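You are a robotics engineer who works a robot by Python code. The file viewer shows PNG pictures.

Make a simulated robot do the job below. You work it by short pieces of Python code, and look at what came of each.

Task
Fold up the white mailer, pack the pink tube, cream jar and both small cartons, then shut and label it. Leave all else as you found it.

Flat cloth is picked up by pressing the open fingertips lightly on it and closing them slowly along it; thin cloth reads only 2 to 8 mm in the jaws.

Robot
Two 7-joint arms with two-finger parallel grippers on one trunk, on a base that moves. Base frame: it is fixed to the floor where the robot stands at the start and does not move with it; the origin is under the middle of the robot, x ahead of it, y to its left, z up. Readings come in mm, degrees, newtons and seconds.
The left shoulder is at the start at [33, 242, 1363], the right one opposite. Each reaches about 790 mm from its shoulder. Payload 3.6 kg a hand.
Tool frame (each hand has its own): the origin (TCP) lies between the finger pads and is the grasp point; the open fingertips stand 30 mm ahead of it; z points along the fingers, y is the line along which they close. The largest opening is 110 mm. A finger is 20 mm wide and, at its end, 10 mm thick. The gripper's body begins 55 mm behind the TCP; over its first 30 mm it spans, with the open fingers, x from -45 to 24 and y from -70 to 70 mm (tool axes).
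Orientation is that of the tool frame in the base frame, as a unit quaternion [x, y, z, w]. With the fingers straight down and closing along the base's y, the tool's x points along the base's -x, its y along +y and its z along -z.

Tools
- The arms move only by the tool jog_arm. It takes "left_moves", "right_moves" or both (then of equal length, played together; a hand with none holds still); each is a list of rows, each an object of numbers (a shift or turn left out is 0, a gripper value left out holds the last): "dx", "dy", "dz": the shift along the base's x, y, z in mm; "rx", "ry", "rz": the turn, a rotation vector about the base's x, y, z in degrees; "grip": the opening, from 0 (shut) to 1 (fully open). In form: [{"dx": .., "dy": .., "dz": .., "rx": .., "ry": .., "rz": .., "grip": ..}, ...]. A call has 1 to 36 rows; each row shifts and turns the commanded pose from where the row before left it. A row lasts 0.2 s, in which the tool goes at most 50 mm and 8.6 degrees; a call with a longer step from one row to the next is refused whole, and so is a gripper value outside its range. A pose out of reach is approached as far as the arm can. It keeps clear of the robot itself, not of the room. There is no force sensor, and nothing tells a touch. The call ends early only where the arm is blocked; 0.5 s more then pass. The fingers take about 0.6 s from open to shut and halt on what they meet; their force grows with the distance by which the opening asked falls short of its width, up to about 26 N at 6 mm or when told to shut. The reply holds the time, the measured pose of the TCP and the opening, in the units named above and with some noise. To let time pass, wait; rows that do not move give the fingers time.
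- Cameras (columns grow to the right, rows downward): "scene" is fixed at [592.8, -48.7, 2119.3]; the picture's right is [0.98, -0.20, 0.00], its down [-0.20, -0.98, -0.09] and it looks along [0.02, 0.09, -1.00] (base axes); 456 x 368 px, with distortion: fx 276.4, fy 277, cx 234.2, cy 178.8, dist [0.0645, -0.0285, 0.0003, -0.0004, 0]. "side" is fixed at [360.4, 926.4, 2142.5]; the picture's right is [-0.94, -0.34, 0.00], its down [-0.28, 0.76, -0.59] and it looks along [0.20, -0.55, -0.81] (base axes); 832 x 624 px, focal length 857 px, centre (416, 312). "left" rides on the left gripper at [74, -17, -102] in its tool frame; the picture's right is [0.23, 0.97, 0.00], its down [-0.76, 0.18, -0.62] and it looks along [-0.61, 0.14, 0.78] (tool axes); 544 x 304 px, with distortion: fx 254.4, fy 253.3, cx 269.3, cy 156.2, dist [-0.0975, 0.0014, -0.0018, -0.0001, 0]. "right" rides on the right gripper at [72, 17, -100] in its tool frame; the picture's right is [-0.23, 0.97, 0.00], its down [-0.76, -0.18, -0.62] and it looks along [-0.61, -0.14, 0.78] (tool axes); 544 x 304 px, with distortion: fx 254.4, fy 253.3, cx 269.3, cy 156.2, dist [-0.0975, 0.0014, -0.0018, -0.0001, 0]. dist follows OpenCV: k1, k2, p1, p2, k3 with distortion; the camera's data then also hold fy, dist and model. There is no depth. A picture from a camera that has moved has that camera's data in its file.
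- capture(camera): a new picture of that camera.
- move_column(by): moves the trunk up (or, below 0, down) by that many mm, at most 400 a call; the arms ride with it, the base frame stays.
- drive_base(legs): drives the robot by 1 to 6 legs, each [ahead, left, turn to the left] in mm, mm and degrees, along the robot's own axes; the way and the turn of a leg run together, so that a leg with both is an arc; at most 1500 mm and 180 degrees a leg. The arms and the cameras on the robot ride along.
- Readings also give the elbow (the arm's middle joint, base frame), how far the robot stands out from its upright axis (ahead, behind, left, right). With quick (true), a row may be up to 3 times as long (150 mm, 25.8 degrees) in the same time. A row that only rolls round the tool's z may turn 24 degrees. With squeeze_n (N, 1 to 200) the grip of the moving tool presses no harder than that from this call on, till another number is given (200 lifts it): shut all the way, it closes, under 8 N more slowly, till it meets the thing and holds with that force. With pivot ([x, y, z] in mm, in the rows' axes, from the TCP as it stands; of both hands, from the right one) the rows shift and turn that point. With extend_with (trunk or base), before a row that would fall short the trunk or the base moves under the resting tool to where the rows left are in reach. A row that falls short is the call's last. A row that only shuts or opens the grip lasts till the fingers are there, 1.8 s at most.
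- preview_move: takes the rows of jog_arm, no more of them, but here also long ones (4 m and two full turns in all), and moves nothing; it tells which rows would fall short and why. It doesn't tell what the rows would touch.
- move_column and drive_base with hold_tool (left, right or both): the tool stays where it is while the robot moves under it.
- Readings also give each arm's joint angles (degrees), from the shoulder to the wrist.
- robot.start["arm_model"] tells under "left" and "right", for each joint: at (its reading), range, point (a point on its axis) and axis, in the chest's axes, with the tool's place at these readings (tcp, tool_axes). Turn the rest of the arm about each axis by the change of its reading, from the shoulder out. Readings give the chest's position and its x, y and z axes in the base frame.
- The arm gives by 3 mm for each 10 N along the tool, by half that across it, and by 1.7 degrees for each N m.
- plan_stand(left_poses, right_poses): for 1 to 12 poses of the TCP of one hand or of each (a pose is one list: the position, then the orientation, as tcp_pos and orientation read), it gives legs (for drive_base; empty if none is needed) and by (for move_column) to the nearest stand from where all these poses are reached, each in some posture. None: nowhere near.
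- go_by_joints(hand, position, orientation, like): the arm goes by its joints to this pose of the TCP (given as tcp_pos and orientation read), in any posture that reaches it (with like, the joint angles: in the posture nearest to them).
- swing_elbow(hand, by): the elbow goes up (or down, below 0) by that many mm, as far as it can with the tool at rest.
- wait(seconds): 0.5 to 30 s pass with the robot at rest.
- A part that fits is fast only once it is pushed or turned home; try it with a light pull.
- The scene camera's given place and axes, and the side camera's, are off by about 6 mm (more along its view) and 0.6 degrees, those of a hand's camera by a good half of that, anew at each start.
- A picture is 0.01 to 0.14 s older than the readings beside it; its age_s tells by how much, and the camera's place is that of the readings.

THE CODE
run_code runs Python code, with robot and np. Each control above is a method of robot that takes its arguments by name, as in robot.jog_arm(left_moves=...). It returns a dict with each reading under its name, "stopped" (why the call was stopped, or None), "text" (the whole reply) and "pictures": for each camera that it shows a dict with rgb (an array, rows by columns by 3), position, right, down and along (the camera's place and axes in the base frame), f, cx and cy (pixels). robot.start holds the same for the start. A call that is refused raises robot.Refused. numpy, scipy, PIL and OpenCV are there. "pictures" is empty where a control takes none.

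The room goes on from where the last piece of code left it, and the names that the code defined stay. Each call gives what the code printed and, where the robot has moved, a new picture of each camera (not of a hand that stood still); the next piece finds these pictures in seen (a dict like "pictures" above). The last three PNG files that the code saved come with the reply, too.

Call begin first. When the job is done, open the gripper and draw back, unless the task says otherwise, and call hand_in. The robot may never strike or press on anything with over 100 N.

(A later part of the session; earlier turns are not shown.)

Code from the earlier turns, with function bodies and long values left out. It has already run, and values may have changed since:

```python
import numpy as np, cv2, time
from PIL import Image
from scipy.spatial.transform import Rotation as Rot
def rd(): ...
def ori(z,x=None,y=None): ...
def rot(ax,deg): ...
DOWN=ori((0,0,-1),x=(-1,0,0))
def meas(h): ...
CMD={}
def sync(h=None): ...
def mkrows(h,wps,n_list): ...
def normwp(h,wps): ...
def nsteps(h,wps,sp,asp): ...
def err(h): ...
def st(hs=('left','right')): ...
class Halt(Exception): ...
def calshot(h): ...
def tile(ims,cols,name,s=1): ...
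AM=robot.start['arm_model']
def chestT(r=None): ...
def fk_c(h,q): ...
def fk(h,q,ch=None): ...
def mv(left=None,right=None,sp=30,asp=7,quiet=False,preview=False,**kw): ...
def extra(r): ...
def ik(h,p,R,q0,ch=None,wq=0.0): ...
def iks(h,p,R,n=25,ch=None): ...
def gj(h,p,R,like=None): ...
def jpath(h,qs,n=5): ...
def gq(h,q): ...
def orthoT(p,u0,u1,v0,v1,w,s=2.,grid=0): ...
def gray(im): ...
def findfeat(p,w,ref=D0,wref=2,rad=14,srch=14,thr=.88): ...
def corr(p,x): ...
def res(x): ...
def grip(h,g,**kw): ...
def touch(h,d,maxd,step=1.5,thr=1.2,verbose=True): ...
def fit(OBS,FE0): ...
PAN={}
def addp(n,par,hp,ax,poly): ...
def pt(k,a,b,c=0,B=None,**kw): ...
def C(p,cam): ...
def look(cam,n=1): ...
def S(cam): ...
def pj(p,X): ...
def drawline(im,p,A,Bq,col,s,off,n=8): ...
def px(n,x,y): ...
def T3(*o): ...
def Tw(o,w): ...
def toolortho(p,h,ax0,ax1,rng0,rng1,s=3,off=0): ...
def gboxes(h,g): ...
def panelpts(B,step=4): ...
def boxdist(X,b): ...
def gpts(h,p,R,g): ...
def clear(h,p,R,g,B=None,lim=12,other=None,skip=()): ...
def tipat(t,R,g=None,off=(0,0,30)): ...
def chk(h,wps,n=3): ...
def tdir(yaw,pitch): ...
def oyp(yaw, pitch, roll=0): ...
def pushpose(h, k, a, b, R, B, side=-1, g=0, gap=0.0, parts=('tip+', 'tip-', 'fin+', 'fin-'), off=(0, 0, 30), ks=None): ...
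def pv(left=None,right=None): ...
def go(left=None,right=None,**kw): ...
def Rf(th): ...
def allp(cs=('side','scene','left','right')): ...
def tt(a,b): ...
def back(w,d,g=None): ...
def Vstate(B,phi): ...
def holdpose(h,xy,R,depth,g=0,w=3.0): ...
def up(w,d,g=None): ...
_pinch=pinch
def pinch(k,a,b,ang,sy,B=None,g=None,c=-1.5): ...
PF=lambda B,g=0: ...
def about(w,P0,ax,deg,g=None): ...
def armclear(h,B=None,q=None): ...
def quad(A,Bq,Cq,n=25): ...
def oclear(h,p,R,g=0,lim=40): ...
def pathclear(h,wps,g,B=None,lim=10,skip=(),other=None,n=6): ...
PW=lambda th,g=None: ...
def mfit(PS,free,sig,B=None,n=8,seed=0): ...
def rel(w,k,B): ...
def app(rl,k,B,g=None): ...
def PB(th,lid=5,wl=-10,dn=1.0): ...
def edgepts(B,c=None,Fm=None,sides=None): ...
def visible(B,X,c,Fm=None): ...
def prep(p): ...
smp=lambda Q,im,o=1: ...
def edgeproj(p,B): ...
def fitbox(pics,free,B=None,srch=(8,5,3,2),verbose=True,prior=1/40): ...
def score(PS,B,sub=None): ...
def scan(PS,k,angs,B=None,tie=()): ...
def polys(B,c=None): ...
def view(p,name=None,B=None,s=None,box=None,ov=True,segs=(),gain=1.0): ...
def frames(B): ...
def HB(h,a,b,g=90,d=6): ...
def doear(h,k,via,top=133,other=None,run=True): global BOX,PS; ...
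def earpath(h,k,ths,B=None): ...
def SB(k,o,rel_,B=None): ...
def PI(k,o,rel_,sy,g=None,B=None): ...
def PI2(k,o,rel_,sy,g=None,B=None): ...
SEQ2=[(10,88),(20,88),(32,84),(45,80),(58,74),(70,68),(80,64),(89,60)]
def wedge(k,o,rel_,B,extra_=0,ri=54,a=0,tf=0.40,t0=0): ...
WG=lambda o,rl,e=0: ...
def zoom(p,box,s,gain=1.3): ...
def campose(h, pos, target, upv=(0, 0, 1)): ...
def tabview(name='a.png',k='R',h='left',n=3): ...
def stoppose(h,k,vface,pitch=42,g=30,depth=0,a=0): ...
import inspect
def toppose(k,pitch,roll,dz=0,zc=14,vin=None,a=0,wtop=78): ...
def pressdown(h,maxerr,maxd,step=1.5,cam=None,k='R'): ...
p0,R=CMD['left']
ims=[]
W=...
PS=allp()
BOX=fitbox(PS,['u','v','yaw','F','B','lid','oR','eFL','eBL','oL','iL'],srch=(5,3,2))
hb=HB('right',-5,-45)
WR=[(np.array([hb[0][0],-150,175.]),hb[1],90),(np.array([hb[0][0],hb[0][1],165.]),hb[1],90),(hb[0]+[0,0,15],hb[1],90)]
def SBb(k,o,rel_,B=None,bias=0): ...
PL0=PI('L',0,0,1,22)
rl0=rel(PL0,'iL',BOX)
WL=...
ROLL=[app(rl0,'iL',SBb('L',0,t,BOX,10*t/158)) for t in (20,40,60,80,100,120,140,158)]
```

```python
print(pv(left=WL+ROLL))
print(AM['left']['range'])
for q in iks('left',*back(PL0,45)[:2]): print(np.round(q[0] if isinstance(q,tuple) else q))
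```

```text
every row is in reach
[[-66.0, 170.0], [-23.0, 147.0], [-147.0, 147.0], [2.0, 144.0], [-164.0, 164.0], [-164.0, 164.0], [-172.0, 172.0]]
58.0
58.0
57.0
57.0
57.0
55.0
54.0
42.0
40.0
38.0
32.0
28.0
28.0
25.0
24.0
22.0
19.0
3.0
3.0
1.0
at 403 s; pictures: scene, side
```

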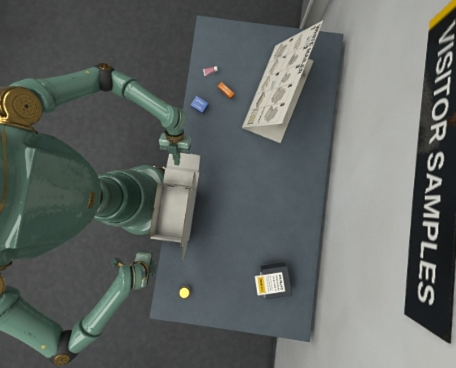

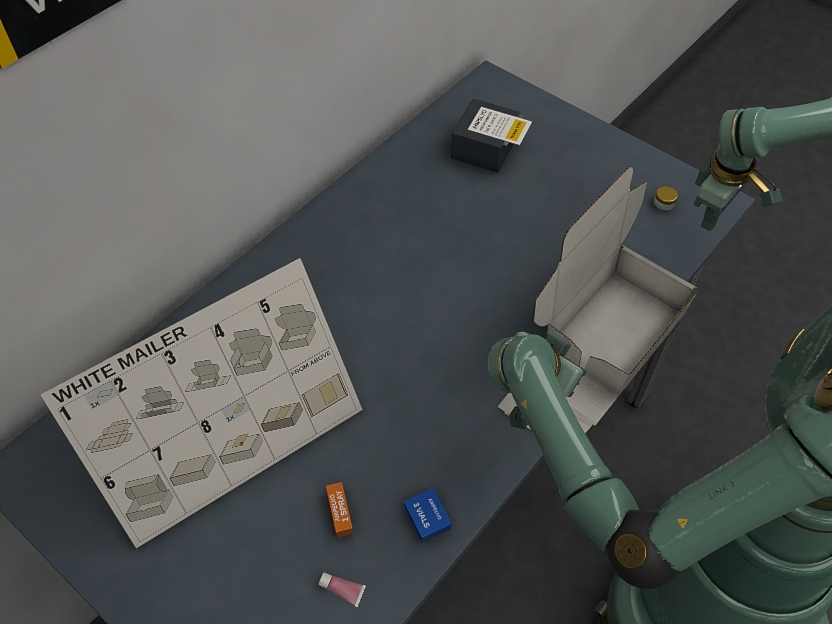

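```python
go(right=WR,quiet=True); go(right=[hb],sp=6)
go(left=WL[:4],sp=25)
print(pv(left=WL[4:]+ROLL)); chk('left',WL[4:]+ROLL)
PS=allp(); view(PS[0],'a.png'); view(PS[2],'b.png'); st()
```

```text
right tcp [ 34.9 -45.7  32.7] tip [ 35.  -45.7   2.7] err [-2.1  1.1  5.7] [ 0.  -0.2  0.2] open 88.9 q [41, 15, -69, 80, 73, -102, 90] elb [-131. -279.  272.]
left tcp [-83.6 242.3   2.1] tip [-53.6 242.4   2.1] err [-1.7 -0.3  0.6] [-0.2  0.1  0.2] open 21.9 q [-27, -6, 6, 77, -25, 50, -97] elb [-462.  221.  218.]
left hand would fall short: row 6, 7, 8, 9, 10 (row 6: the arm would meet the robot's body; short by 11.0 mm and 13.0 degrees; another posture of the arm reaches the last pose; with extend_with the robot looks for a place from which the rows are in reach)
[-52. 243.   2.] e 0.0 [-23, -6, 6, 75, -25, 47, -96] marg 17 elb [-442.  225.  210.]
[-37. 243.   2.] e 0.0 [-21, -6, 6, 74, -25, 46, -95] marg 17 elb [-431.  225.  206.]
[-37. 240.  18.] e 0.0 [-23, -9, 8, 80, -31, 43, -109] marg 14 elb [-441.  211.  211.]
[-37. 232.  33.] e 0.0 [-24, -12, 10, 85, -38, 41, -124] marg 11 elb [-447.  192.  217.]
[-37. 219.  44.] e 0.0 [-25, -16, 12, 88, -45, 40, -140] marg 7 elb [-449.  172.  223.]
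[-37. 203.  50.] e 0.0 [-26, -21, 14, 89, -51, 42, -158] marg 2 elb [-448.  150.  230.]
[-37. 187.  51.] e 0.07 [-26, -22, 15, 91, -59, 42, -171] marg 1 elb [-448.  144.  232.]
[-37. 171.  47.] e 0.211 [-27, -22, 15, 95, -73, 37, -171] marg 1 elb [-453.  144.  234.]
[-37. 158.  37.] e 0.329 [-30, -22, 6, 100, -77, 21, -171] marg 1 elb [-464.  140.  241.]
[-37. 149.  25.] e 0.354 [-29, -11, -6, 102, -90, 1, -171] marg 1 elb [-469.  190.  227.]
left tcp [-83.6 242.3   2.1] tip [-53.6 242.4   2.1] err [-1.7 -0.3  0.6] [-0.2  0.1  0.2] open 21.9 q [-27, -6, 6, 77, -25, 50, -97] elb [-462.  221.  218.]
right tcp [ 34.9 -45.7  32.7] tip [ 35.  -45.7   2.7] err [-2.1  1.1  5.7] [ 0.  -0.2  0.2] open 89.0 q [41, 15, -69, 80, 73, -102, 91] elb [-131. -279.  272.]
at 413 s; pictures: scene, right, left, side, a.png, b.png
```

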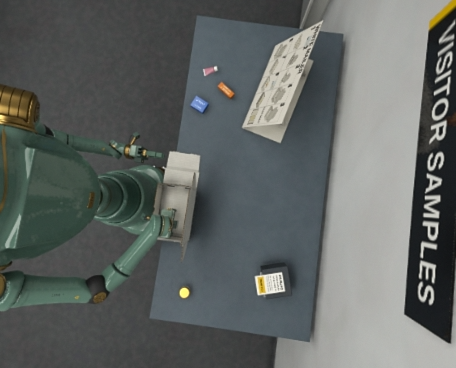

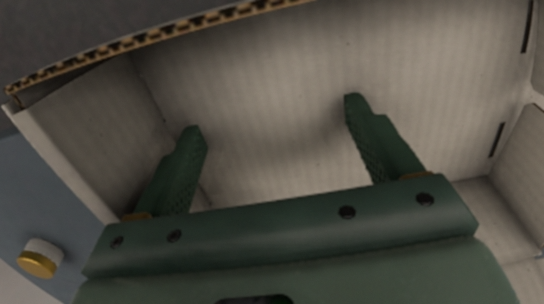

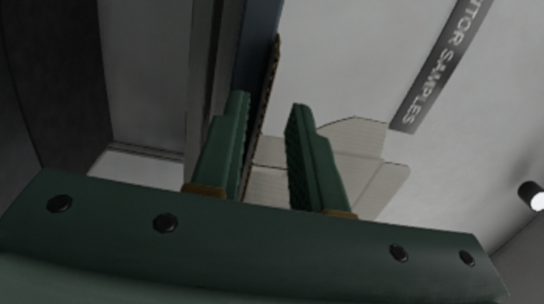

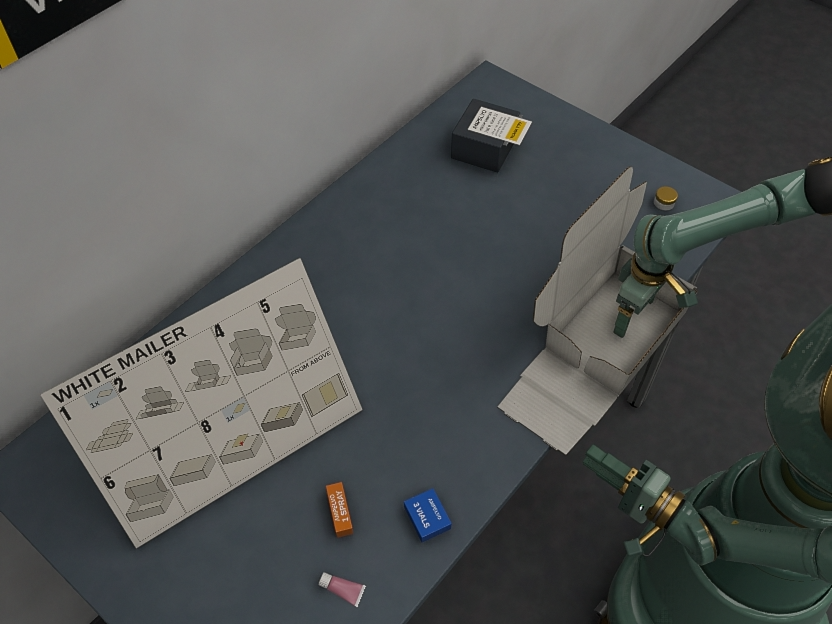

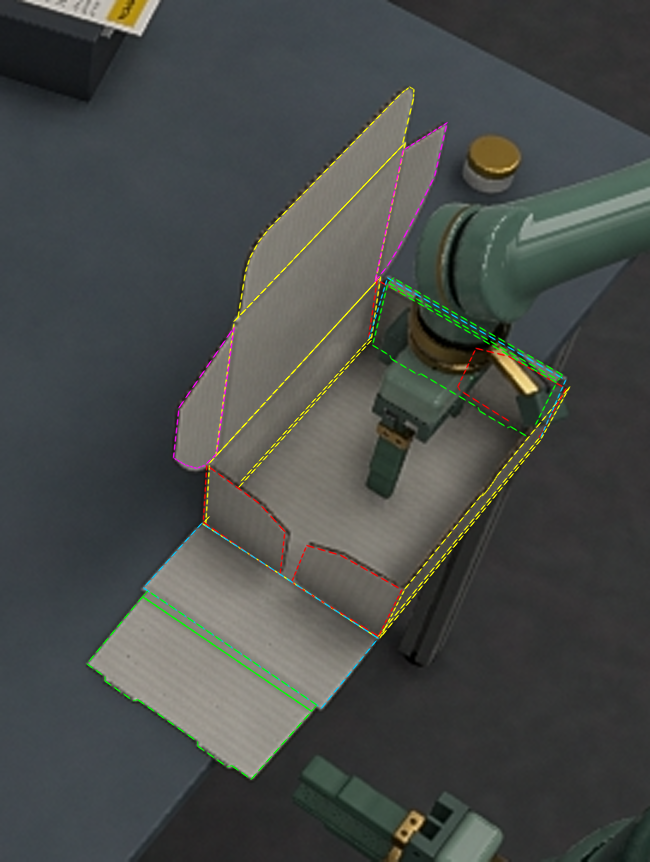

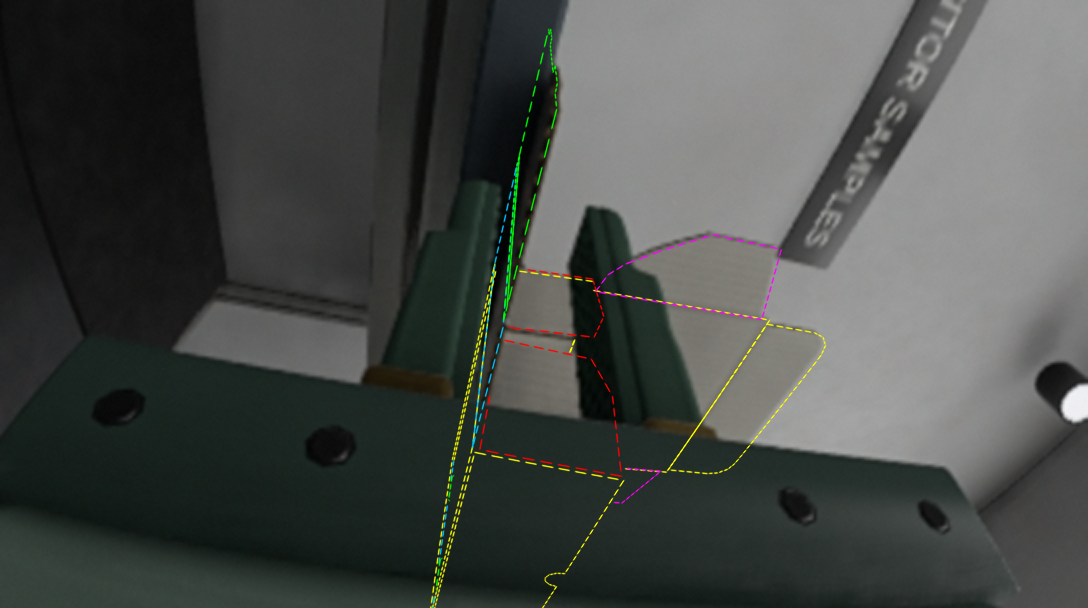

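```python
def chkq(h,q,p0,R0,wps,n=3,verbose=False):
    lo,hi=np.array(AM[h]['range']).T; m=999; em=0
    for w in wps:
        p,R=w[0],w[1]
        for s in np.linspace(0,1,n+1)[1:]:
            q,e=ik(h,p0+(p-p0)*s,Rot.from_rotvec((R*R0.inv()).as_rotvec()*s)*R0,q); m=min(m,np.min(np.minimum(q-lo,hi-q))); em=max(em,e)
        p0,R0=p,R
        if verbose: print(p.round(),round(e,3),q.round().astype(int).tolist(),fk(h,q)[2][3].round())
    return round(m),round(em,3),q.round().astype(int).tolist()
b45=back(PL0,45)
for m,q in iks('left',*b45[:2],n=40):
    print(round(m),q.round().astype(int).tolist(),fk('left',q)[2][3].round(),chkq('left',q,b45[0],b45[1],[PL0]+ROLL))
```

```text
58 [8, 35, -88, 77, -56, -100, 79] [-309.  412.  233.] (35, np.float64(0.0), [28, 23, -112, 78, -26, -116, -79])
58 [3, 35, -78, 77, -65, -93, 76] [-330.  410.  231.] (48, np.float64(0.0), [21, 25, -99, 78, -40, -106, -87])
57 [0, 34, -74, 77, -69, -90, 75] [-340.  408.  230.] (48, np.float64(0.0), [17, 25, -94, 78, -46, -101, -90])
57 [0, 34, -74, 77, -69, -90, 75] [-340.  408.  229.] (48, np.float64(0.0), [17, 25, -94, 78, -46, -101, -90])
57 [-1, 34, -72, 77, -71, -89, 74] [-345.  406.  229.] (48, np.float64(0.0), [15, 25, -90, 78, -50, -99, -92])
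57 [-1, 34, -72, 77, -71, -88, 74] [-346.  406.  229.] (48, np.float64(0.0), [15, 25, -90, 78, -50, -98, -92])
57 [-1, 34, -71, 77, -71, -88, 74] [-346.  406.  229.] (48, np.float64(0.0), [15, 25, -90, 78, -50, -98, -92])
56 [10, 35, -91, 77, -53, -102, 80] [-301.  412.  234.] (31, np.float64(0.0), [31, 22, -116, 78, -21, -120, -76])
56 [10, 35, -91, 77, -53, -102, 80] [-300.  412.  234.] (31, np.float64(0.0), [31, 22, -116, 78, -21, -120, -76])
55 [-8, 32, -60, 77, -82, -81, 73] [-372.  396.  226.] (47, np.float64(0.0), [4, 24, -73, 79, -68, -85, -98])
48 [-17, 25, -42, 77, -102, -68, 73] [-413.  368.  221.] (32, np.float64(0.0), [-16, 9, -34, 79, -114, -55, -98])
42 [-21, 19, -31, 77, -116, -61, 76] [-434.  344.  219.] (6, np.float64(0.0), [-23, -7, -11, 79, -158, -43, -77])
40 [20, 34, -107, 77, -37, -114, 87] [-263.  407.  239.] (13, np.float64(0.0), [41, 15, -134, 78, 6, -136, -58])
38 [-22, 18, -28, 77, 28, 59, -134] [-439.  336.  218.] (1, np.float64(0.36), [-29, -11, -6, 102, -90, 1, -171])
33 [-20, 22, -35, 77, 35, 63, -139] [-426.  354.  220.] (1, np.float64(0.36), [-29, -11, -6, 102, -90, 1, -171])
32 [24, 33, -115, 77, -29, -120, 92] [-246.  402.  242.] (5, np.float64(0.0), [44, 11, -142, 78, 19, -144, -48])
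32 [24, 33, -115, 77, -28, -120, 92] [-245.  402.  242.] (5, np.float64(0.0), [45, 11, -142, 78, 20, -144, -47])
28 [-27, 5, -10, 77, 2, 51, -115] [-462.  278.  217.] (1, np.float64(0.36), [-29, -11, -6, 102, -90, 1, -171])
28 [-27, 5, -9, 77, 2, 50, -114] [-462.  277.  217.] (1, np.float64(0.36), [-29, -11, -6, 102, -90, 1, -171])
26 [-15, 26, -45, 77, 43, 70, -146] [-406.  374.  222.] (1, np.float64(0.36), [-29, -11, -6, 102, -90, 1, -171])
25 [-15, 27, -47, 77, 44, 71, -147] [-403.  377.  222.] (1, np.float64(0.36), [-29, -11, -6, 102, -90, 1, -171])
24 [-14, 28, -49, 77, 46, 73, -148] [-398.  381.  223.] (1, np.float64(0.36), [-29, -11, -6, 102, -90, 1, -171])
24 [-27, 1, -3, 77, -9, 49, -107] [-465.  255.  217.] (1, np.float64(0.36), [-29, -11, -6, 102, -90, 1, -171])
24 [-13, 28, -50, 77, 46, 73, -148] [-396.  382.  223.] (1, np.float64(0.36), [-29, -11, -6, 102, -90, 1, -171])
19 [-8, 31, -59, 77, 51, 80, -153] [-374.  395.  225.] (1, np.float64(0.36), [-29, -11, -6, 102, -90, 1, -171])
14 [0, 34, -73, 77, 58, 90, -158] [-342.  407.  229.] (1, np.float64(0.36), [-29, -11, -6, 102, -90, 1, -171])
11 [5, 35, -82, 77, 61, 96, -161] [-321.  411.  232.] (1, np.float64(0.36), [-29, -11, -6, 102, -90, 1, -171])
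5 [-24, -18, 23, 77, 156, -57, 128] [-445.  169.  222.] (1, np.float64(0.003), [-23, -22, 9, 79, 163, -46, -50])
4 [-23, -19, 25, 77, 153, -58, 130] [-441.  163.  222.] (1, np.float64(0.003), [-23, -22, 9, 79, 163, -46, -50])
4 [-25, -15, 19, 77, 160, -55, 125] [-450.  180.  221.] (1, np.float64(0.003), [-23, -22, 9, 79, 163, -46, -50])
3 [-25, -15, 18, 77, 161, -55, 124] [-451.  182.  221.] (1, np.float64(0.003), [-23, -22, 9, 79, 163, -46, -50])
1 [-25, -14, 17, 77, 163, -54, 123] [-453.  186.  220.] (1, np.float64(0.003), [-23, -22, 9, 79, 163, -46, -50])
at 413 s; pictures: none, as the robot has not moved
```

```python
def simj(h,q0,q1,g=0,n=20,lim=40,other=None):
    worst={}; tips=[]
    for s in np.linspace(0,1,n+1):
        p,R,_,_=fk(h,np.array(q0)*(1-s)+np.array(q1)*s); tips.append(p+R.apply([0,0,30]))
        for d,a,b in clear(h,p,R,g,None,lim,other)+oclear(h,p,R,g,lim): worst[b]=min(d,worst.get(b,999))
    return worst,np.array(tips)[::4].round()
Pm=tipat((-95,330,90),PL0[1],22)
go(left=[back(PL0,70),Pm])
q0=np.array(rd()['left_joint angles']); q1,e=ik('left',Pm[0],Pm[1],[0,40,-74,90,-69,-90,75]); print(q1.round(),e)
print(simj('left',q0,q1,22,lim=80))
```

```text
left tcp [-125.6  329.9   89.9] tip [-95.6 330.   89.9] err [-0.6 -0.1 -0.1] [-0.2  0.1  0.2] open 21.9 q [-44, 4, 10, 103, -17, 38, -83] elb [-540.  279.  267.]
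[ -9.  58. -71. 103. -66. -95.  75.] 6.0942485031474535e-06
({'iL': 27.4, 'rL': 32.5, 'oL': 30.6, 'TABLE': 58.0}, array([[-97., 330.,  90.],
       [-67., 236.,  20.],
       [-76., 213., -31.],
       [-81., 250., -40.],
       [-79., 301.,   6.],
       [-95., 330.,  90.]]))
at 415 s; pictures: scene, left, side
```

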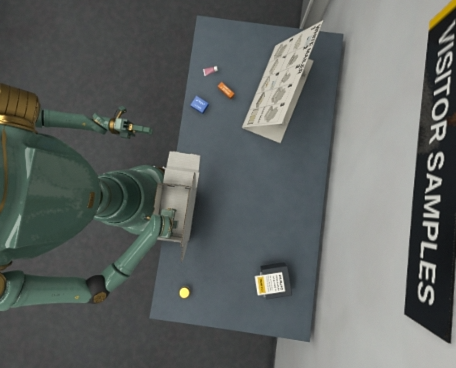

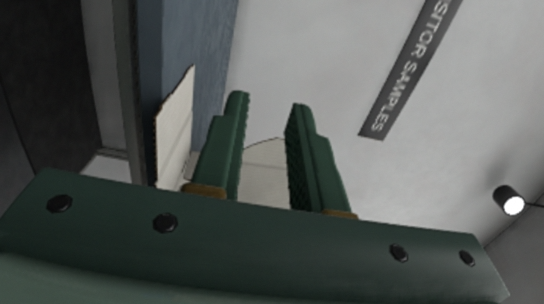

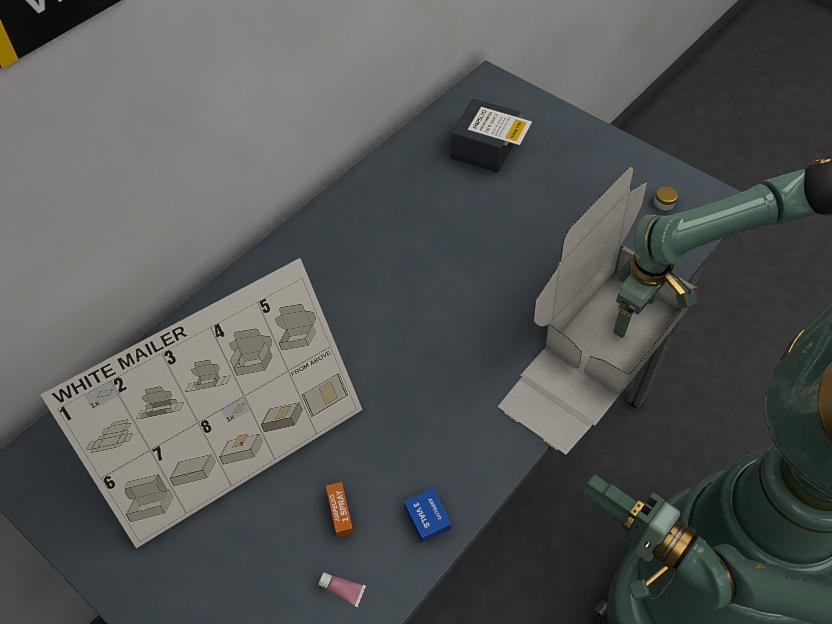

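```python
Pm2=tipat((-25,400,200),PL0[1],22)
go(left=[Pm2])
q0=np.array(rd()['left_joint angles']); q1,e=ik('left',Pm2[0],Pm2[1],[0,70,-70,110,-66,-95,75]); print(q1.round(),e)
qa=q0.copy(); qa[5]=-55; qa[6]=0
print(simj('left',q0,qa,22,lim=100)); print(simj('left',qa,q1,22,lim=100))
```

```text
left tcp [-56.1 401.1 200.3] tip [-26.1 401.2 200.3] err [-1.1  1.1  0.3] [-0.2  0.1  0.2] open 21.9 q [-42, 19, 18, 121, -6, 12, -64] elb [-524.  363.  274.]
[ -0.  81. -69. 121. -55. -87.  74.] 1.0564896103298276e-06
({}, array([[ -27.,  401.,  201.],
       [ -32.,  423.,  162.],
       [ -45.,  448.,  128.],
       [ -67.,  475.,  100.],
       [ -96.,  503.,   80.],
       [-129.,  530.,   68.]]))
({'TABLE': 86.9, 'blue': 79}, array([[-129.,  530.,   68.],
       [ -46.,  469.,   91.],
       [  -0.,  420.,  120.],
       [  14.,  390.,  149.],
       [   4.,  384.,  174.],
       [ -25.,  400.,  200.]]))
at 416 s; pictures: scene, left, side
```

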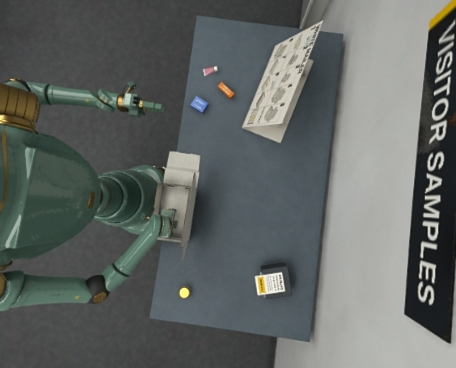

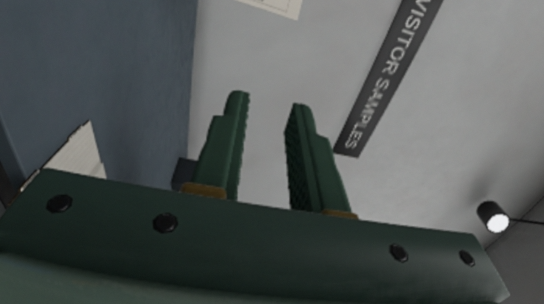

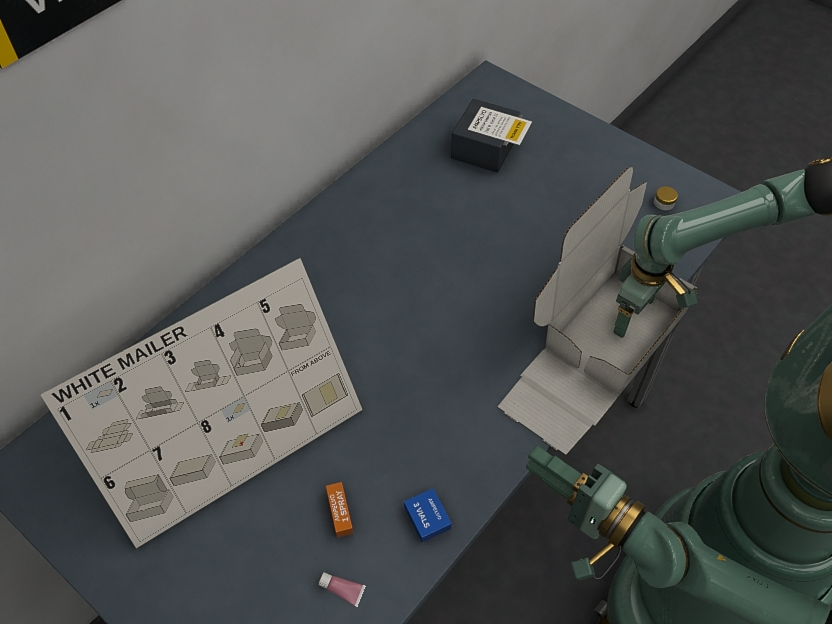

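```python
gq('left',qa); gq('left',q1)
go(left=[Pm,back(PL0,70),back(PL0,45)])
print(pv(left=[PL0]+ROLL)); chk('left',[PL0]+ROLL)
PS=allp(); BOX=fitbox(PS,['u','v','yaw'],srch=(5,3,2)); view(PS[2],'a.png'); st()
```

```text
left tcp [-146.5  512.7   86.8] tip [-130.4  530.3   68.7] err [-1.   0.2  0.4] [ 0.1 -0.3 -0.1] open 21.9 q [-42, 18, 19, 121, -6, -54, -2] elb [-525.  353.  272.]
left tcp [-55.1 400.3 198.6] tip [-25.1 400.1 198.4] err [-0.1  0.3 -1.2] [-0.2  0.3 -0.2] open 21.9 q [-3, 81, -65, 120, -56, -86, 74] elb [-335.  557.  427.]
left tcp [-80.9 241.8   2. ] tip [-50.9 241.8   2. ] err [ 0.9 -0.9  0.5] [-0.1 -0.   0. ] open 21.9 q [1, 34, -75, 77, -68, -91, 75] elb [-340.  409.  228.]
every row is in reach
[-37. 243.   2.] e 0.0 [6, 33, -75, 74, -67, -86, 74] marg 56 elb [-313.  403.  227.]
[-37. 240.  18.] e 0.0 [7, 36, -77, 80, -64, -87, 50] marg 59 elb [-311.  414.  234.]
[-37. 232.  33.] e 0.0 [8, 37, -79, 85, -61, -88, 27] marg 59 elb [-306.  420.  238.]
[-37. 219.  44.] e 0.0 [10, 37, -81, 88, -58, -90, 5] marg 56 elb [-300.  421.  239.]
[-37. 203.  50.] e 0.0 [12, 36, -84, 89, -55, -93, -17] marg 55 elb [-292.  415.  237.]
[-37. 187.  51.] e 0.0 [13, 34, -86, 89, -52, -95, -37] marg 55 elb [-284.  405.  233.]
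[-37. 171.  47.] e 0.0 [15, 31, -89, 87, -50, -98, -57] marg 54 elb [-275.  392.  227.]
[-37. 158.  37.] e 0.0 [17, 28, -92, 83, -47, -100, -75] marg 51 elb [-267.  377.  222.]
[-37. 149.  25.] e 0.0 [18, 25, -95, 79, -45, -102, -90] marg 48 elb [-260.  362.  218.]
fit {'u': 42.0, 'v': -2.1, 'yaw': 0.0} med 0.2
left tcp [-80.9 241.8   2. ] tip [-50.9 241.8   2. ] err [ 0.9 -0.9  0.5] [-0.1 -0.   0. ] open 21.9 q [1, 34, -75, 77, -68, -91, 75] elb [-340.  409.  228.]
right tcp [ 34.9 -45.7  32.7] tip [ 35.  -45.7   2.7] err [-2.1  1.1  5.7] [ 0.  -0.2  0.2] open 89.3 q [41, 15, -69, 80, 73, -102, 91] elb [-129. -280.  273.]
at 423 s; pictures: scene, left, side, a.png
```

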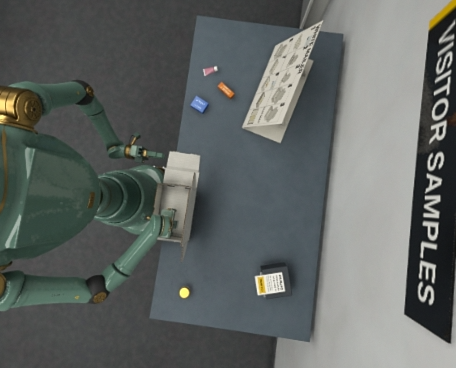

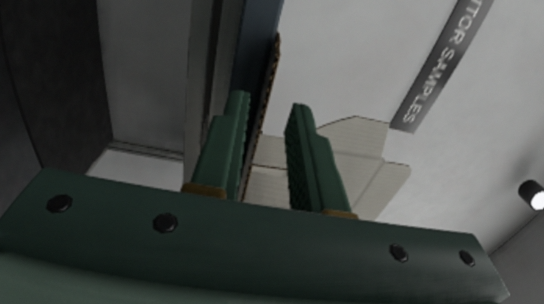

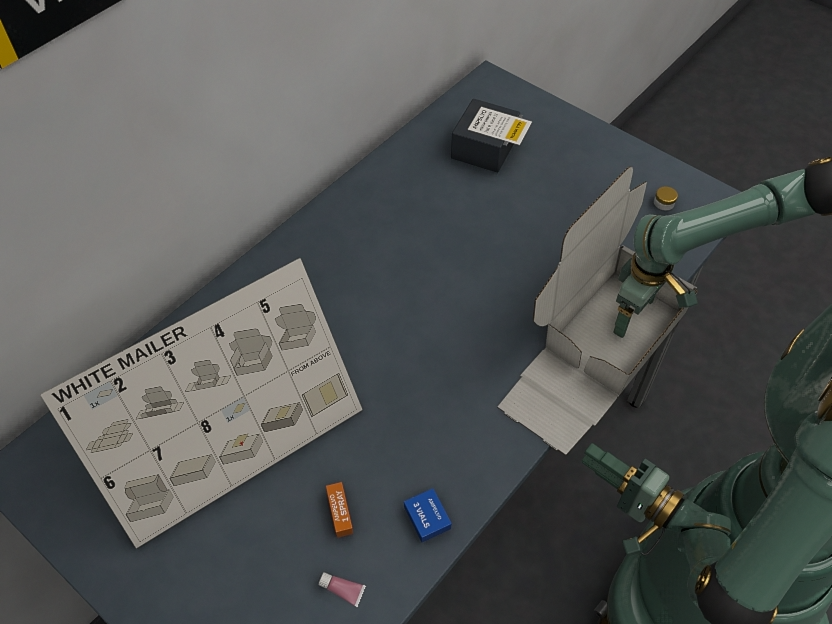

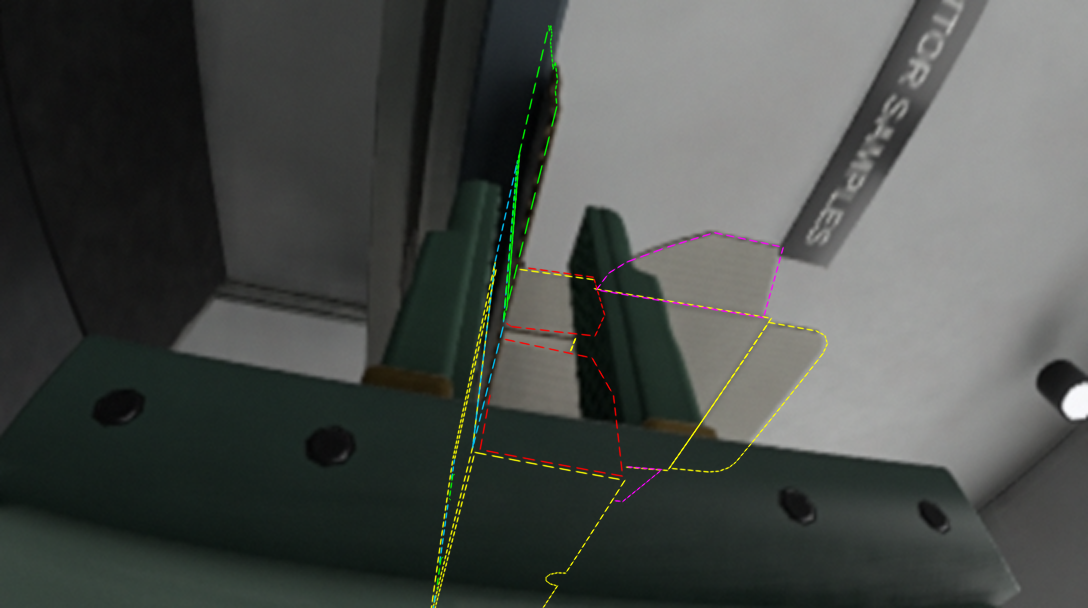

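```python
BB=dict(BOX); PL0=PI('L',0,0,1,22); rl0=rel(PL0,'iL',BOX)
go(left=[back(PL0,15),PL0],sp=12); print(grip('left',0)); st(['left'])
RL=lambda t,b=10: app(rl0,'iL',SBb('L',0,t,BB,b*min(1,t/158)))
go(left=[RL(t) for t in range(10,81,10)],sp=12,asp=5)
PS=allp(); Bt=fitbox(PS,['u','v','yaw','oL','rL','iL'],B=SBb('L',0,80,BB,5),srch=(5,3,2)); view(PS[0],'a.png',B=Bt); view(PS[2],'b.png',B=Bt); st()
```

```text
left tcp [-36.9 243.1   0.9] tip [ -6.9 243.1   0.9] err [ 0.2  0.8 -0.6] [-0.1  0.1  0. ] open 21.9 q [6, 33, -74, 74, -68, -86, 74] elb [-314.  402.  226.]
2.0
left tcp [-37.1 243.3   1.4] tip [ -7.1 243.3   1.4] err [ 0.1  1.  -0.1] [-0.  -0.1 -0. ] open 2.0 q [6, 33, -74, 74, -68, -86, 74] elb [-314.  402.  226.]
left tcp [-37.9 204.5  48.9] tip [ -7.9 204.5  48.9] err [-0.7  1.3 -1.6] [0.  0.1 0.1] open 2.0 q [12, 36, -84, 89, -55, -93, -17] elb [-291.  413.  239.]
fit {'u': 41.8, 'v': -2.2, 'yaw': 0.2, 'oL': (1.2, 63), 'rL': (14.9, 19), 'iL': (64.0, 81)} med 0.22
left tcp [-37.9 204.5  48.9] tip [ -7.9 204.5  48.9] err [-0.7  1.3 -1.6] [0.  0.1 0.1] open 2.0 q [12, 36, -84, 89, -55, -93, -17] elb [-291.  413.  239.]
right tcp [ 34.8 -45.8  32.7] tip [ 34.9 -45.8   2.7] err [-2.2  1.1  5.7] [ 0.  -0.1  0.3] open 89.4 q [41, 15, -69, 80, 73, -102, 91] elb [-129. -280.  273.]
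at 429 s; pictures: scene, left, side, a.png, b.png
```

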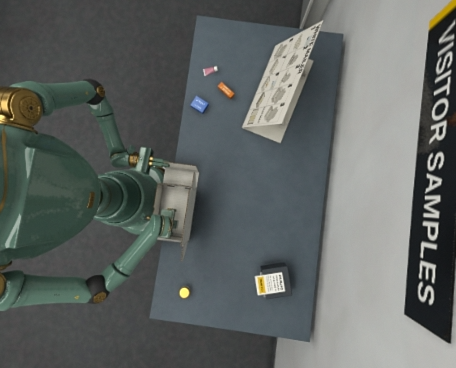

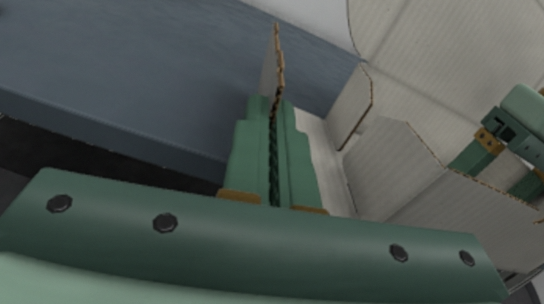

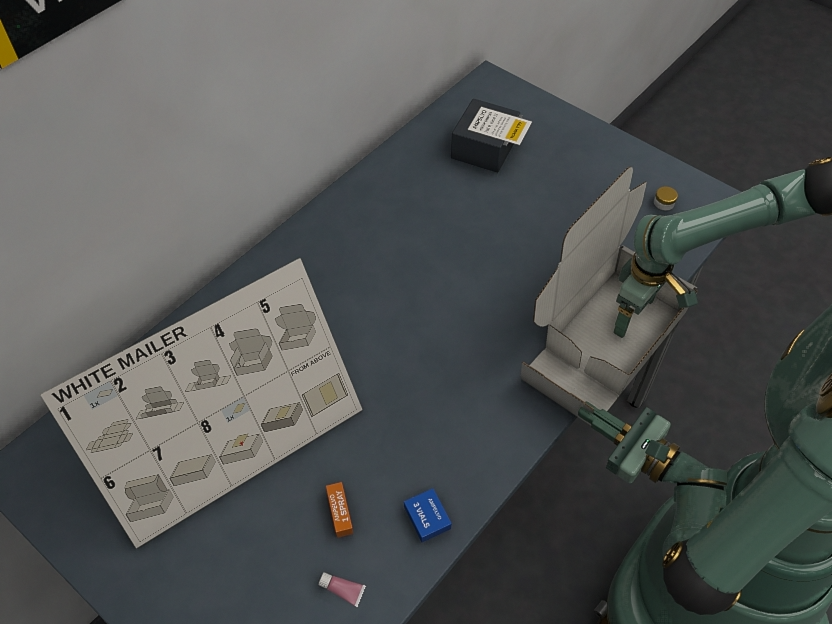

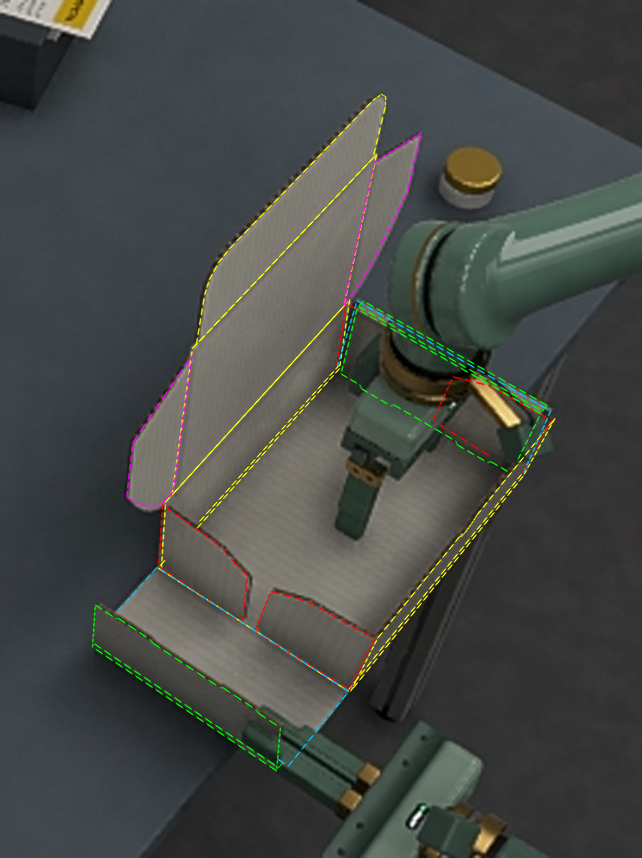

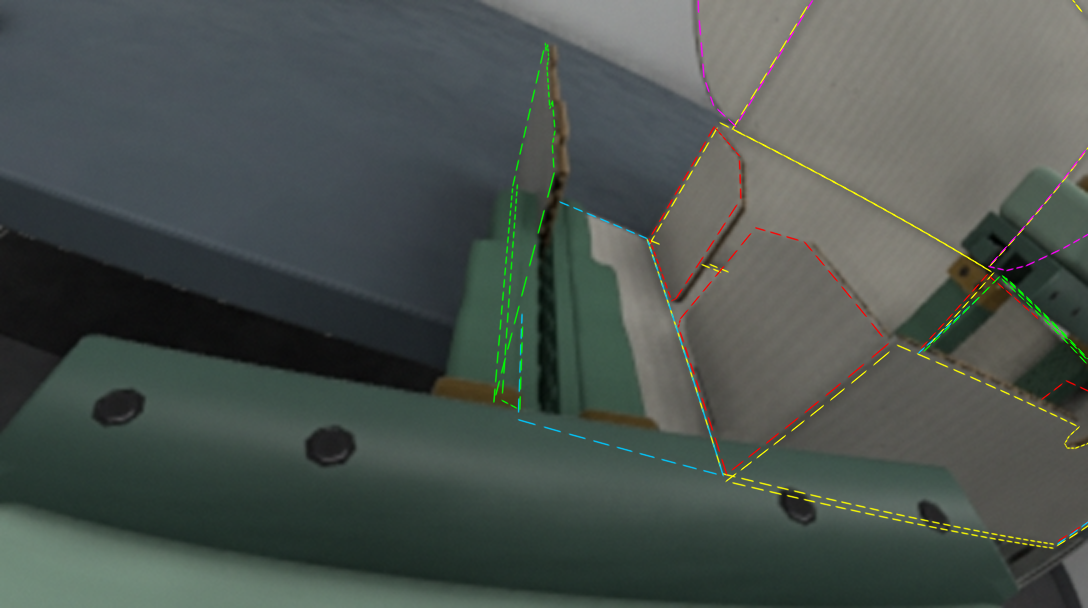

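```python
RL=lambda t,o=5,b=12: app(rl0,'iL',SBb('L',o,t,BB,b))
for t in (100,130,158): print(t,clear('left',*RL(t)[:2],3,SBb('L',5,t,BB,12),10,other=hb,skip=('iL',)))
go(left=[RL(t) for t in range(80,121,10)],sp=12,asp=5)
go(left=[RL(t) for t in (130,140,150,158)],sp=12,asp=5)
PS=allp(); Bt=fitbox(PS,['u','v','yaw','oL','rL','iL'],B=SBb('L',5,158,BB,5),srch=(5,3,2)); view(PS[0],'a.png',B=Bt); view(PS[2],'b.png',B=Bt); st()
```

```text
100 []
130 []
158 [(5.9, 'fin+', 'oL'), (9.1, 'tip+', 'oL')]
left tcp [-35.7 168.   51.5] tip [ -5.7 168.2  51.5] err [1.4 1.9 0.2] [ 0.6 -0.   0.3] open 2.0 q [16, 31, -90, 88, -48, -99, -63] elb [-272.  388.  230.]
left tcp [-36.7 149.2  26.2] tip [ -6.7 149.4  26.2] err [ 0.4  2.5 -1.5] [0.3 0.  0.3] open 2.0 q [19, 25, -96, 79, -43, -104, -95] elb [-256.  360.  220.]
fit {'u': 41.8, 'v': -2.7, 'yaw': 0.3, 'oL': (6.3, 27), 'rL': (29.8, 24), 'iL': (127.5, 98)} med 0.19
left tcp [-36.7 149.2  26.2] tip [ -6.7 149.4  26.2] err [ 0.4  2.5 -1.5] [0.3 0.  0.3] open 2.0 q [19, 25, -96, 79, -43, -104, -95] elb [-256.  360.  220.]
right tcp [ 35.2 -45.3  33.1] tip [ 35.2 -45.3   3.1] err [-1.9  1.5  6.1] [ 0.  -0.1  0.5] open 89.4 q [41, 15, -69, 80, 73, -102, 90] elb [-130. -281.  271.]
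at 433 s; pictures: scene, left, side, a.png, b.png
```

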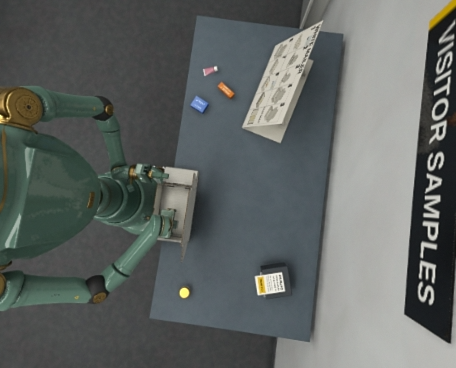

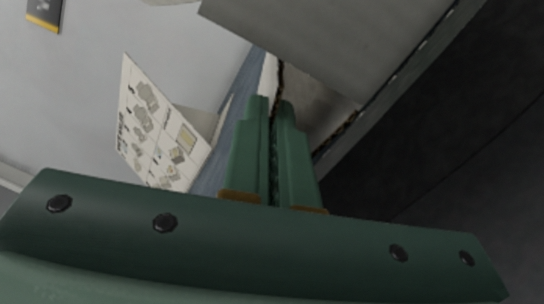

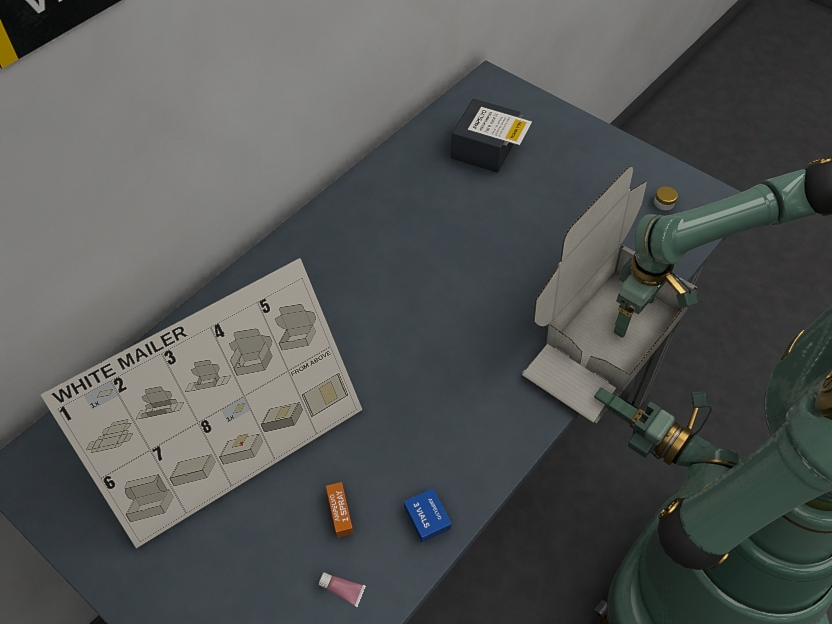

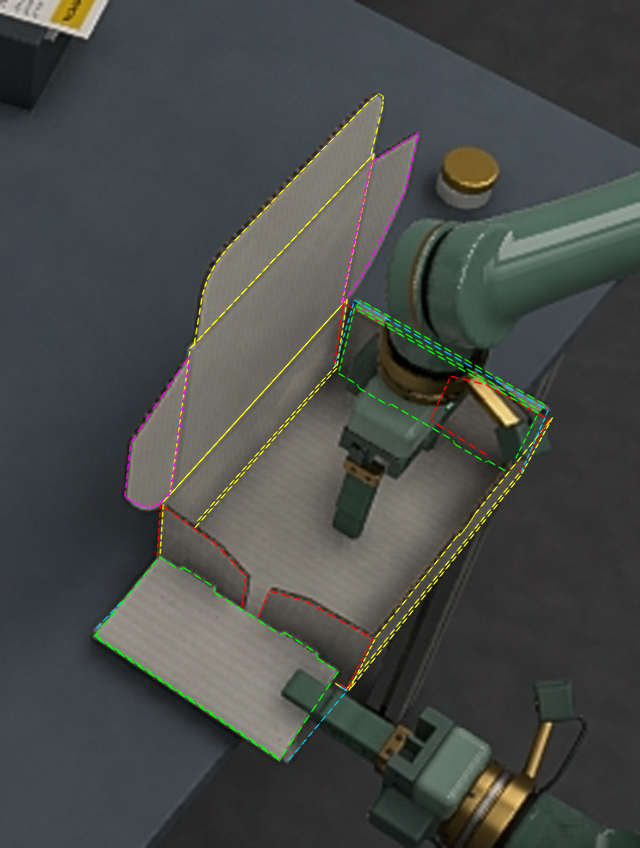

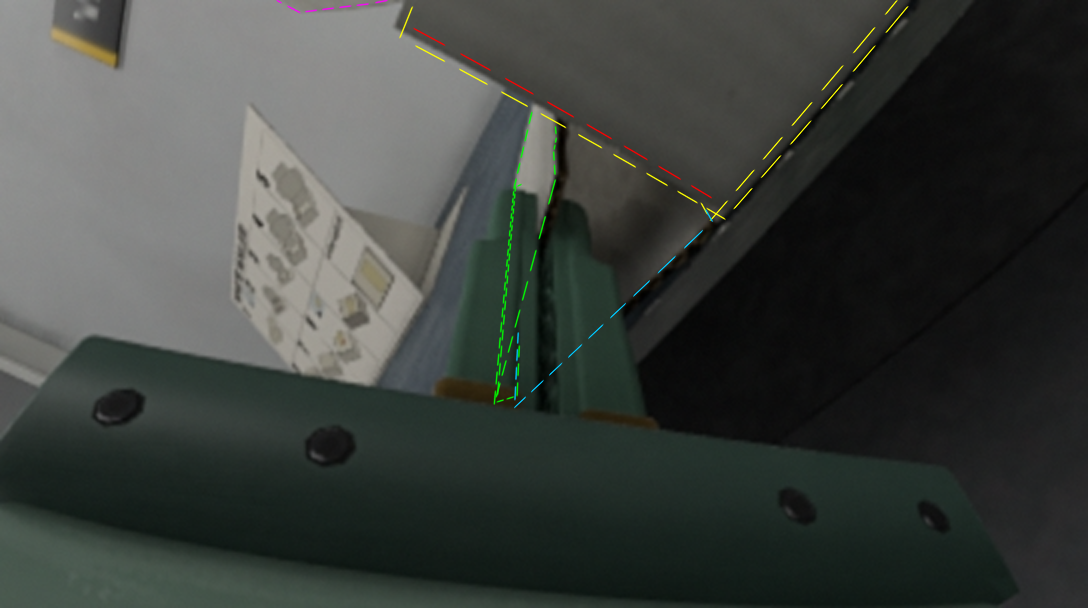

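```python
p=look('side',4)
uv=pj(p,np.array([pt('rL',a,196,B=Bt) for a in(-75,75)])); print(uv)
x0,y0=int(uv[:,0].min()-20),int(uv[:,1].min()-25); bx=(x0,y0,int(uv[:,0].max()+25),int(uv[:,1].max()+15))
view(p,'a.png',B=Bt,box=bx,ov=False,gain=1.3)
pm,Rm=meas('left')
for o in (0,3,6,9):
  for r_ in (30,50,70,90):
    Bx=dict(Bt,oL=o,rL=r_,iL=163-o-r_); w=app(rl0,'iL',Bx); print(o,r_,(w[0]-pm).round(1))
print(RL(158)[1].apply([0,1,0]),Rm.apply([0,1,0]))
```

```text
[[594.6 421.2]
 [522.5 373.2]]
0 30 [-1.2  3.2 -8.2]
0 50 [-1.2  1.7 -6.5]
0 70 [-1.2 -0.3 -5.3]
0 90 [-1.2 -2.6 -4.9]
3 30 [-1.2  2.9 -4. ]
3 50 [-1.2  1.3 -2.4]
3 70 [-1.2 -0.7 -1.3]
3 90 [-1.2 -3.  -1. ]
6 30 [-1.2  2.4  0.2]
6 50 [-1.2  0.7  1.7]
6 70 [-1.2 -1.4  2.7]
6 90 [-1.2 -3.7  2.8]
9 30 [-1.2  1.7  4.3]
9 50 [-1.2 -0.1  5.8]
9 70 [-1.2 -2.2  6.6]
9 90 [-1.2 -4.5  6.7]
[ 0.  -0.3 -1. ] [ 0.  -0.3 -1. ]
at 433 s; pictures: a.png
```

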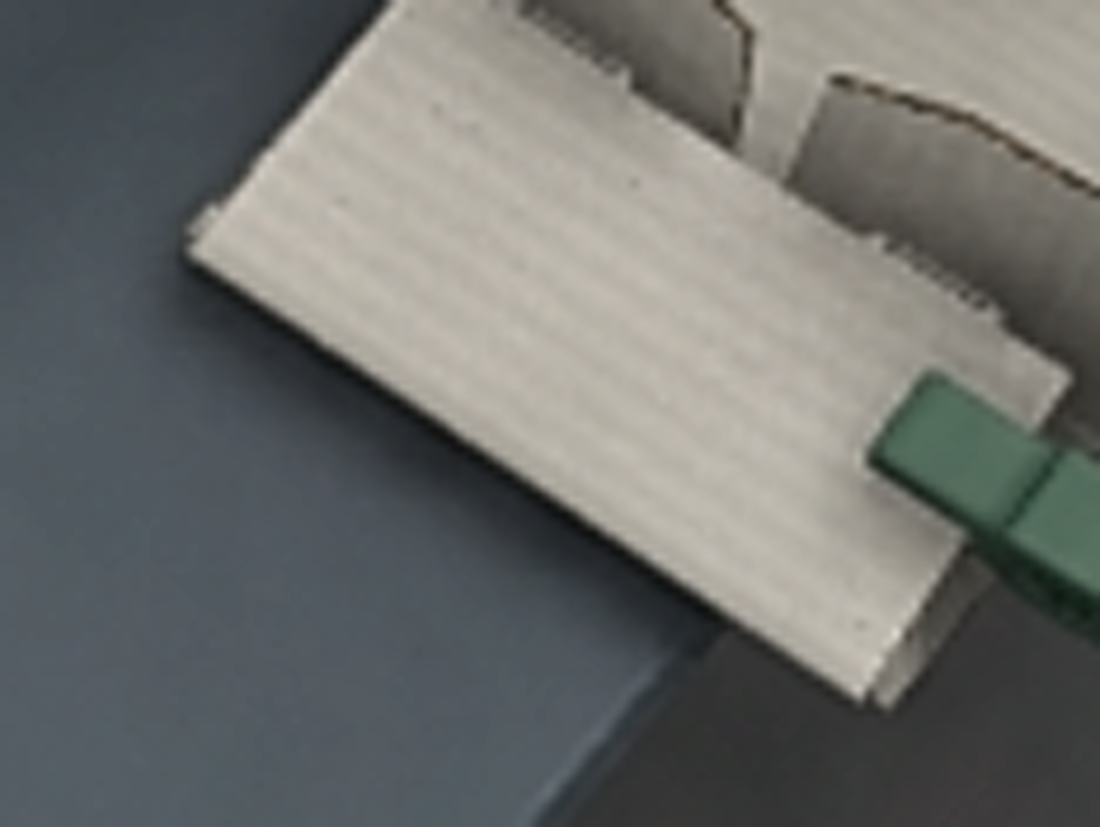

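```python
go(left=[RL(t,o,b) for t,o,b in ((150,5,0),(140,4,-5),(130,3,-8),(120,2,-8),(110,1,-8),(100,1,-8),(90,1,-8))],sp=12,asp=5)
print(grip('left',16)); 
PS=allp(); Bt=fitbox(PS,['u','v','yaw','oL','iL'],B=dict(Bt,oL=0,rL=35,iL=53),srch=(5,3,2)); view(PS[2],'b.png',B=Bt); st()
BOX=dict(Bt); BB=dict(BOX)
relnow=BOX['rL']+BOX['iL']
P2=pinch('iL',-42,199.4+52,0,1,BOX,16); rl2=rel(P2,'iL',BOX)
R2=lambda o,t,b=-8: app(rl2,'iL',SBb('L',o,t,BB,b))
for o,t in SEQ2: print(o,t,clear('left',*R2(o,t)[:2],3,SBb('L',o,t,BB,-8),12,other=hb,skip=('iL',)))
print(pv(left=[P2]+[R2(*s) for s in SEQ2]))
# distance of the raised inner panel from the right hand
for o,t in SEQ2[-3:]: print(o,t,clear('right',hb[0],hb[1],90,SBb('L',o,t,BB,-8),30,skip=[k for k in PAN if k!='iL']))
```

```text
left tcp [-37.7 194.9  51.2] tip [ -7.7 195.   51.2] err [-0.6 -0.2 -0.7] [ 0.1 -0.1  0.2] open 2.0 q [12, 35, -84, 89, -54, -94, -28] elb [-291.  410.  234.]
15.8
fit {'u': 42.0, 'v': -2.8, 'yaw': 0.2, 'oL': (-0.3, 63), 'iL': (54.0, 71)} med 0.23
left tcp [-38.  194.9  51. ] tip [ -8. 195.  51.] err [-0.9 -0.2 -0.9] [ 0.1 -0.1  0.2] open 15.8 q [12, 35, -84, 89, -54, -94, -28] elb [-291.  410.  234.]
right tcp [ 35.3 -45.3  33.1] tip [ 35.3 -45.3   3.1] err [-1.8  1.5  6.1] [ 0.  -0.1  0.3] open 89.4 q [41, 15, -69, 80, 73, -102, 90] elb [-128. -284.  270.]
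10 88 []
20 88 []
32 84 []
45 80 []
58 74 []
70 68 []
80 64 []
89 60 []
every row is in reach
70 68 [(-3.0, 'tip+', 'TABLE'), (-3.0, 'tip-', 'TABLE'), (27.0, 'fin+', 'TABLE'), (27.0, 'fin-', 'TABLE')]
80 64 [(-3.0, 'tip+', 'TABLE'), (-3.0, 'tip-', 'TABLE'), (27.0, 'fin+', 'TABLE'), (27.0, 'fin-', 'TABLE')]
89 60 [(-3.0, 'tip+', 'TABLE'), (-3.0, 'tip-', 'TABLE'), (27.0, 'fin+', 'TABLE'), (27.0, 'fin-', 'TABLE')]
at 438 s; pictures: scene, left, side, b.png
```

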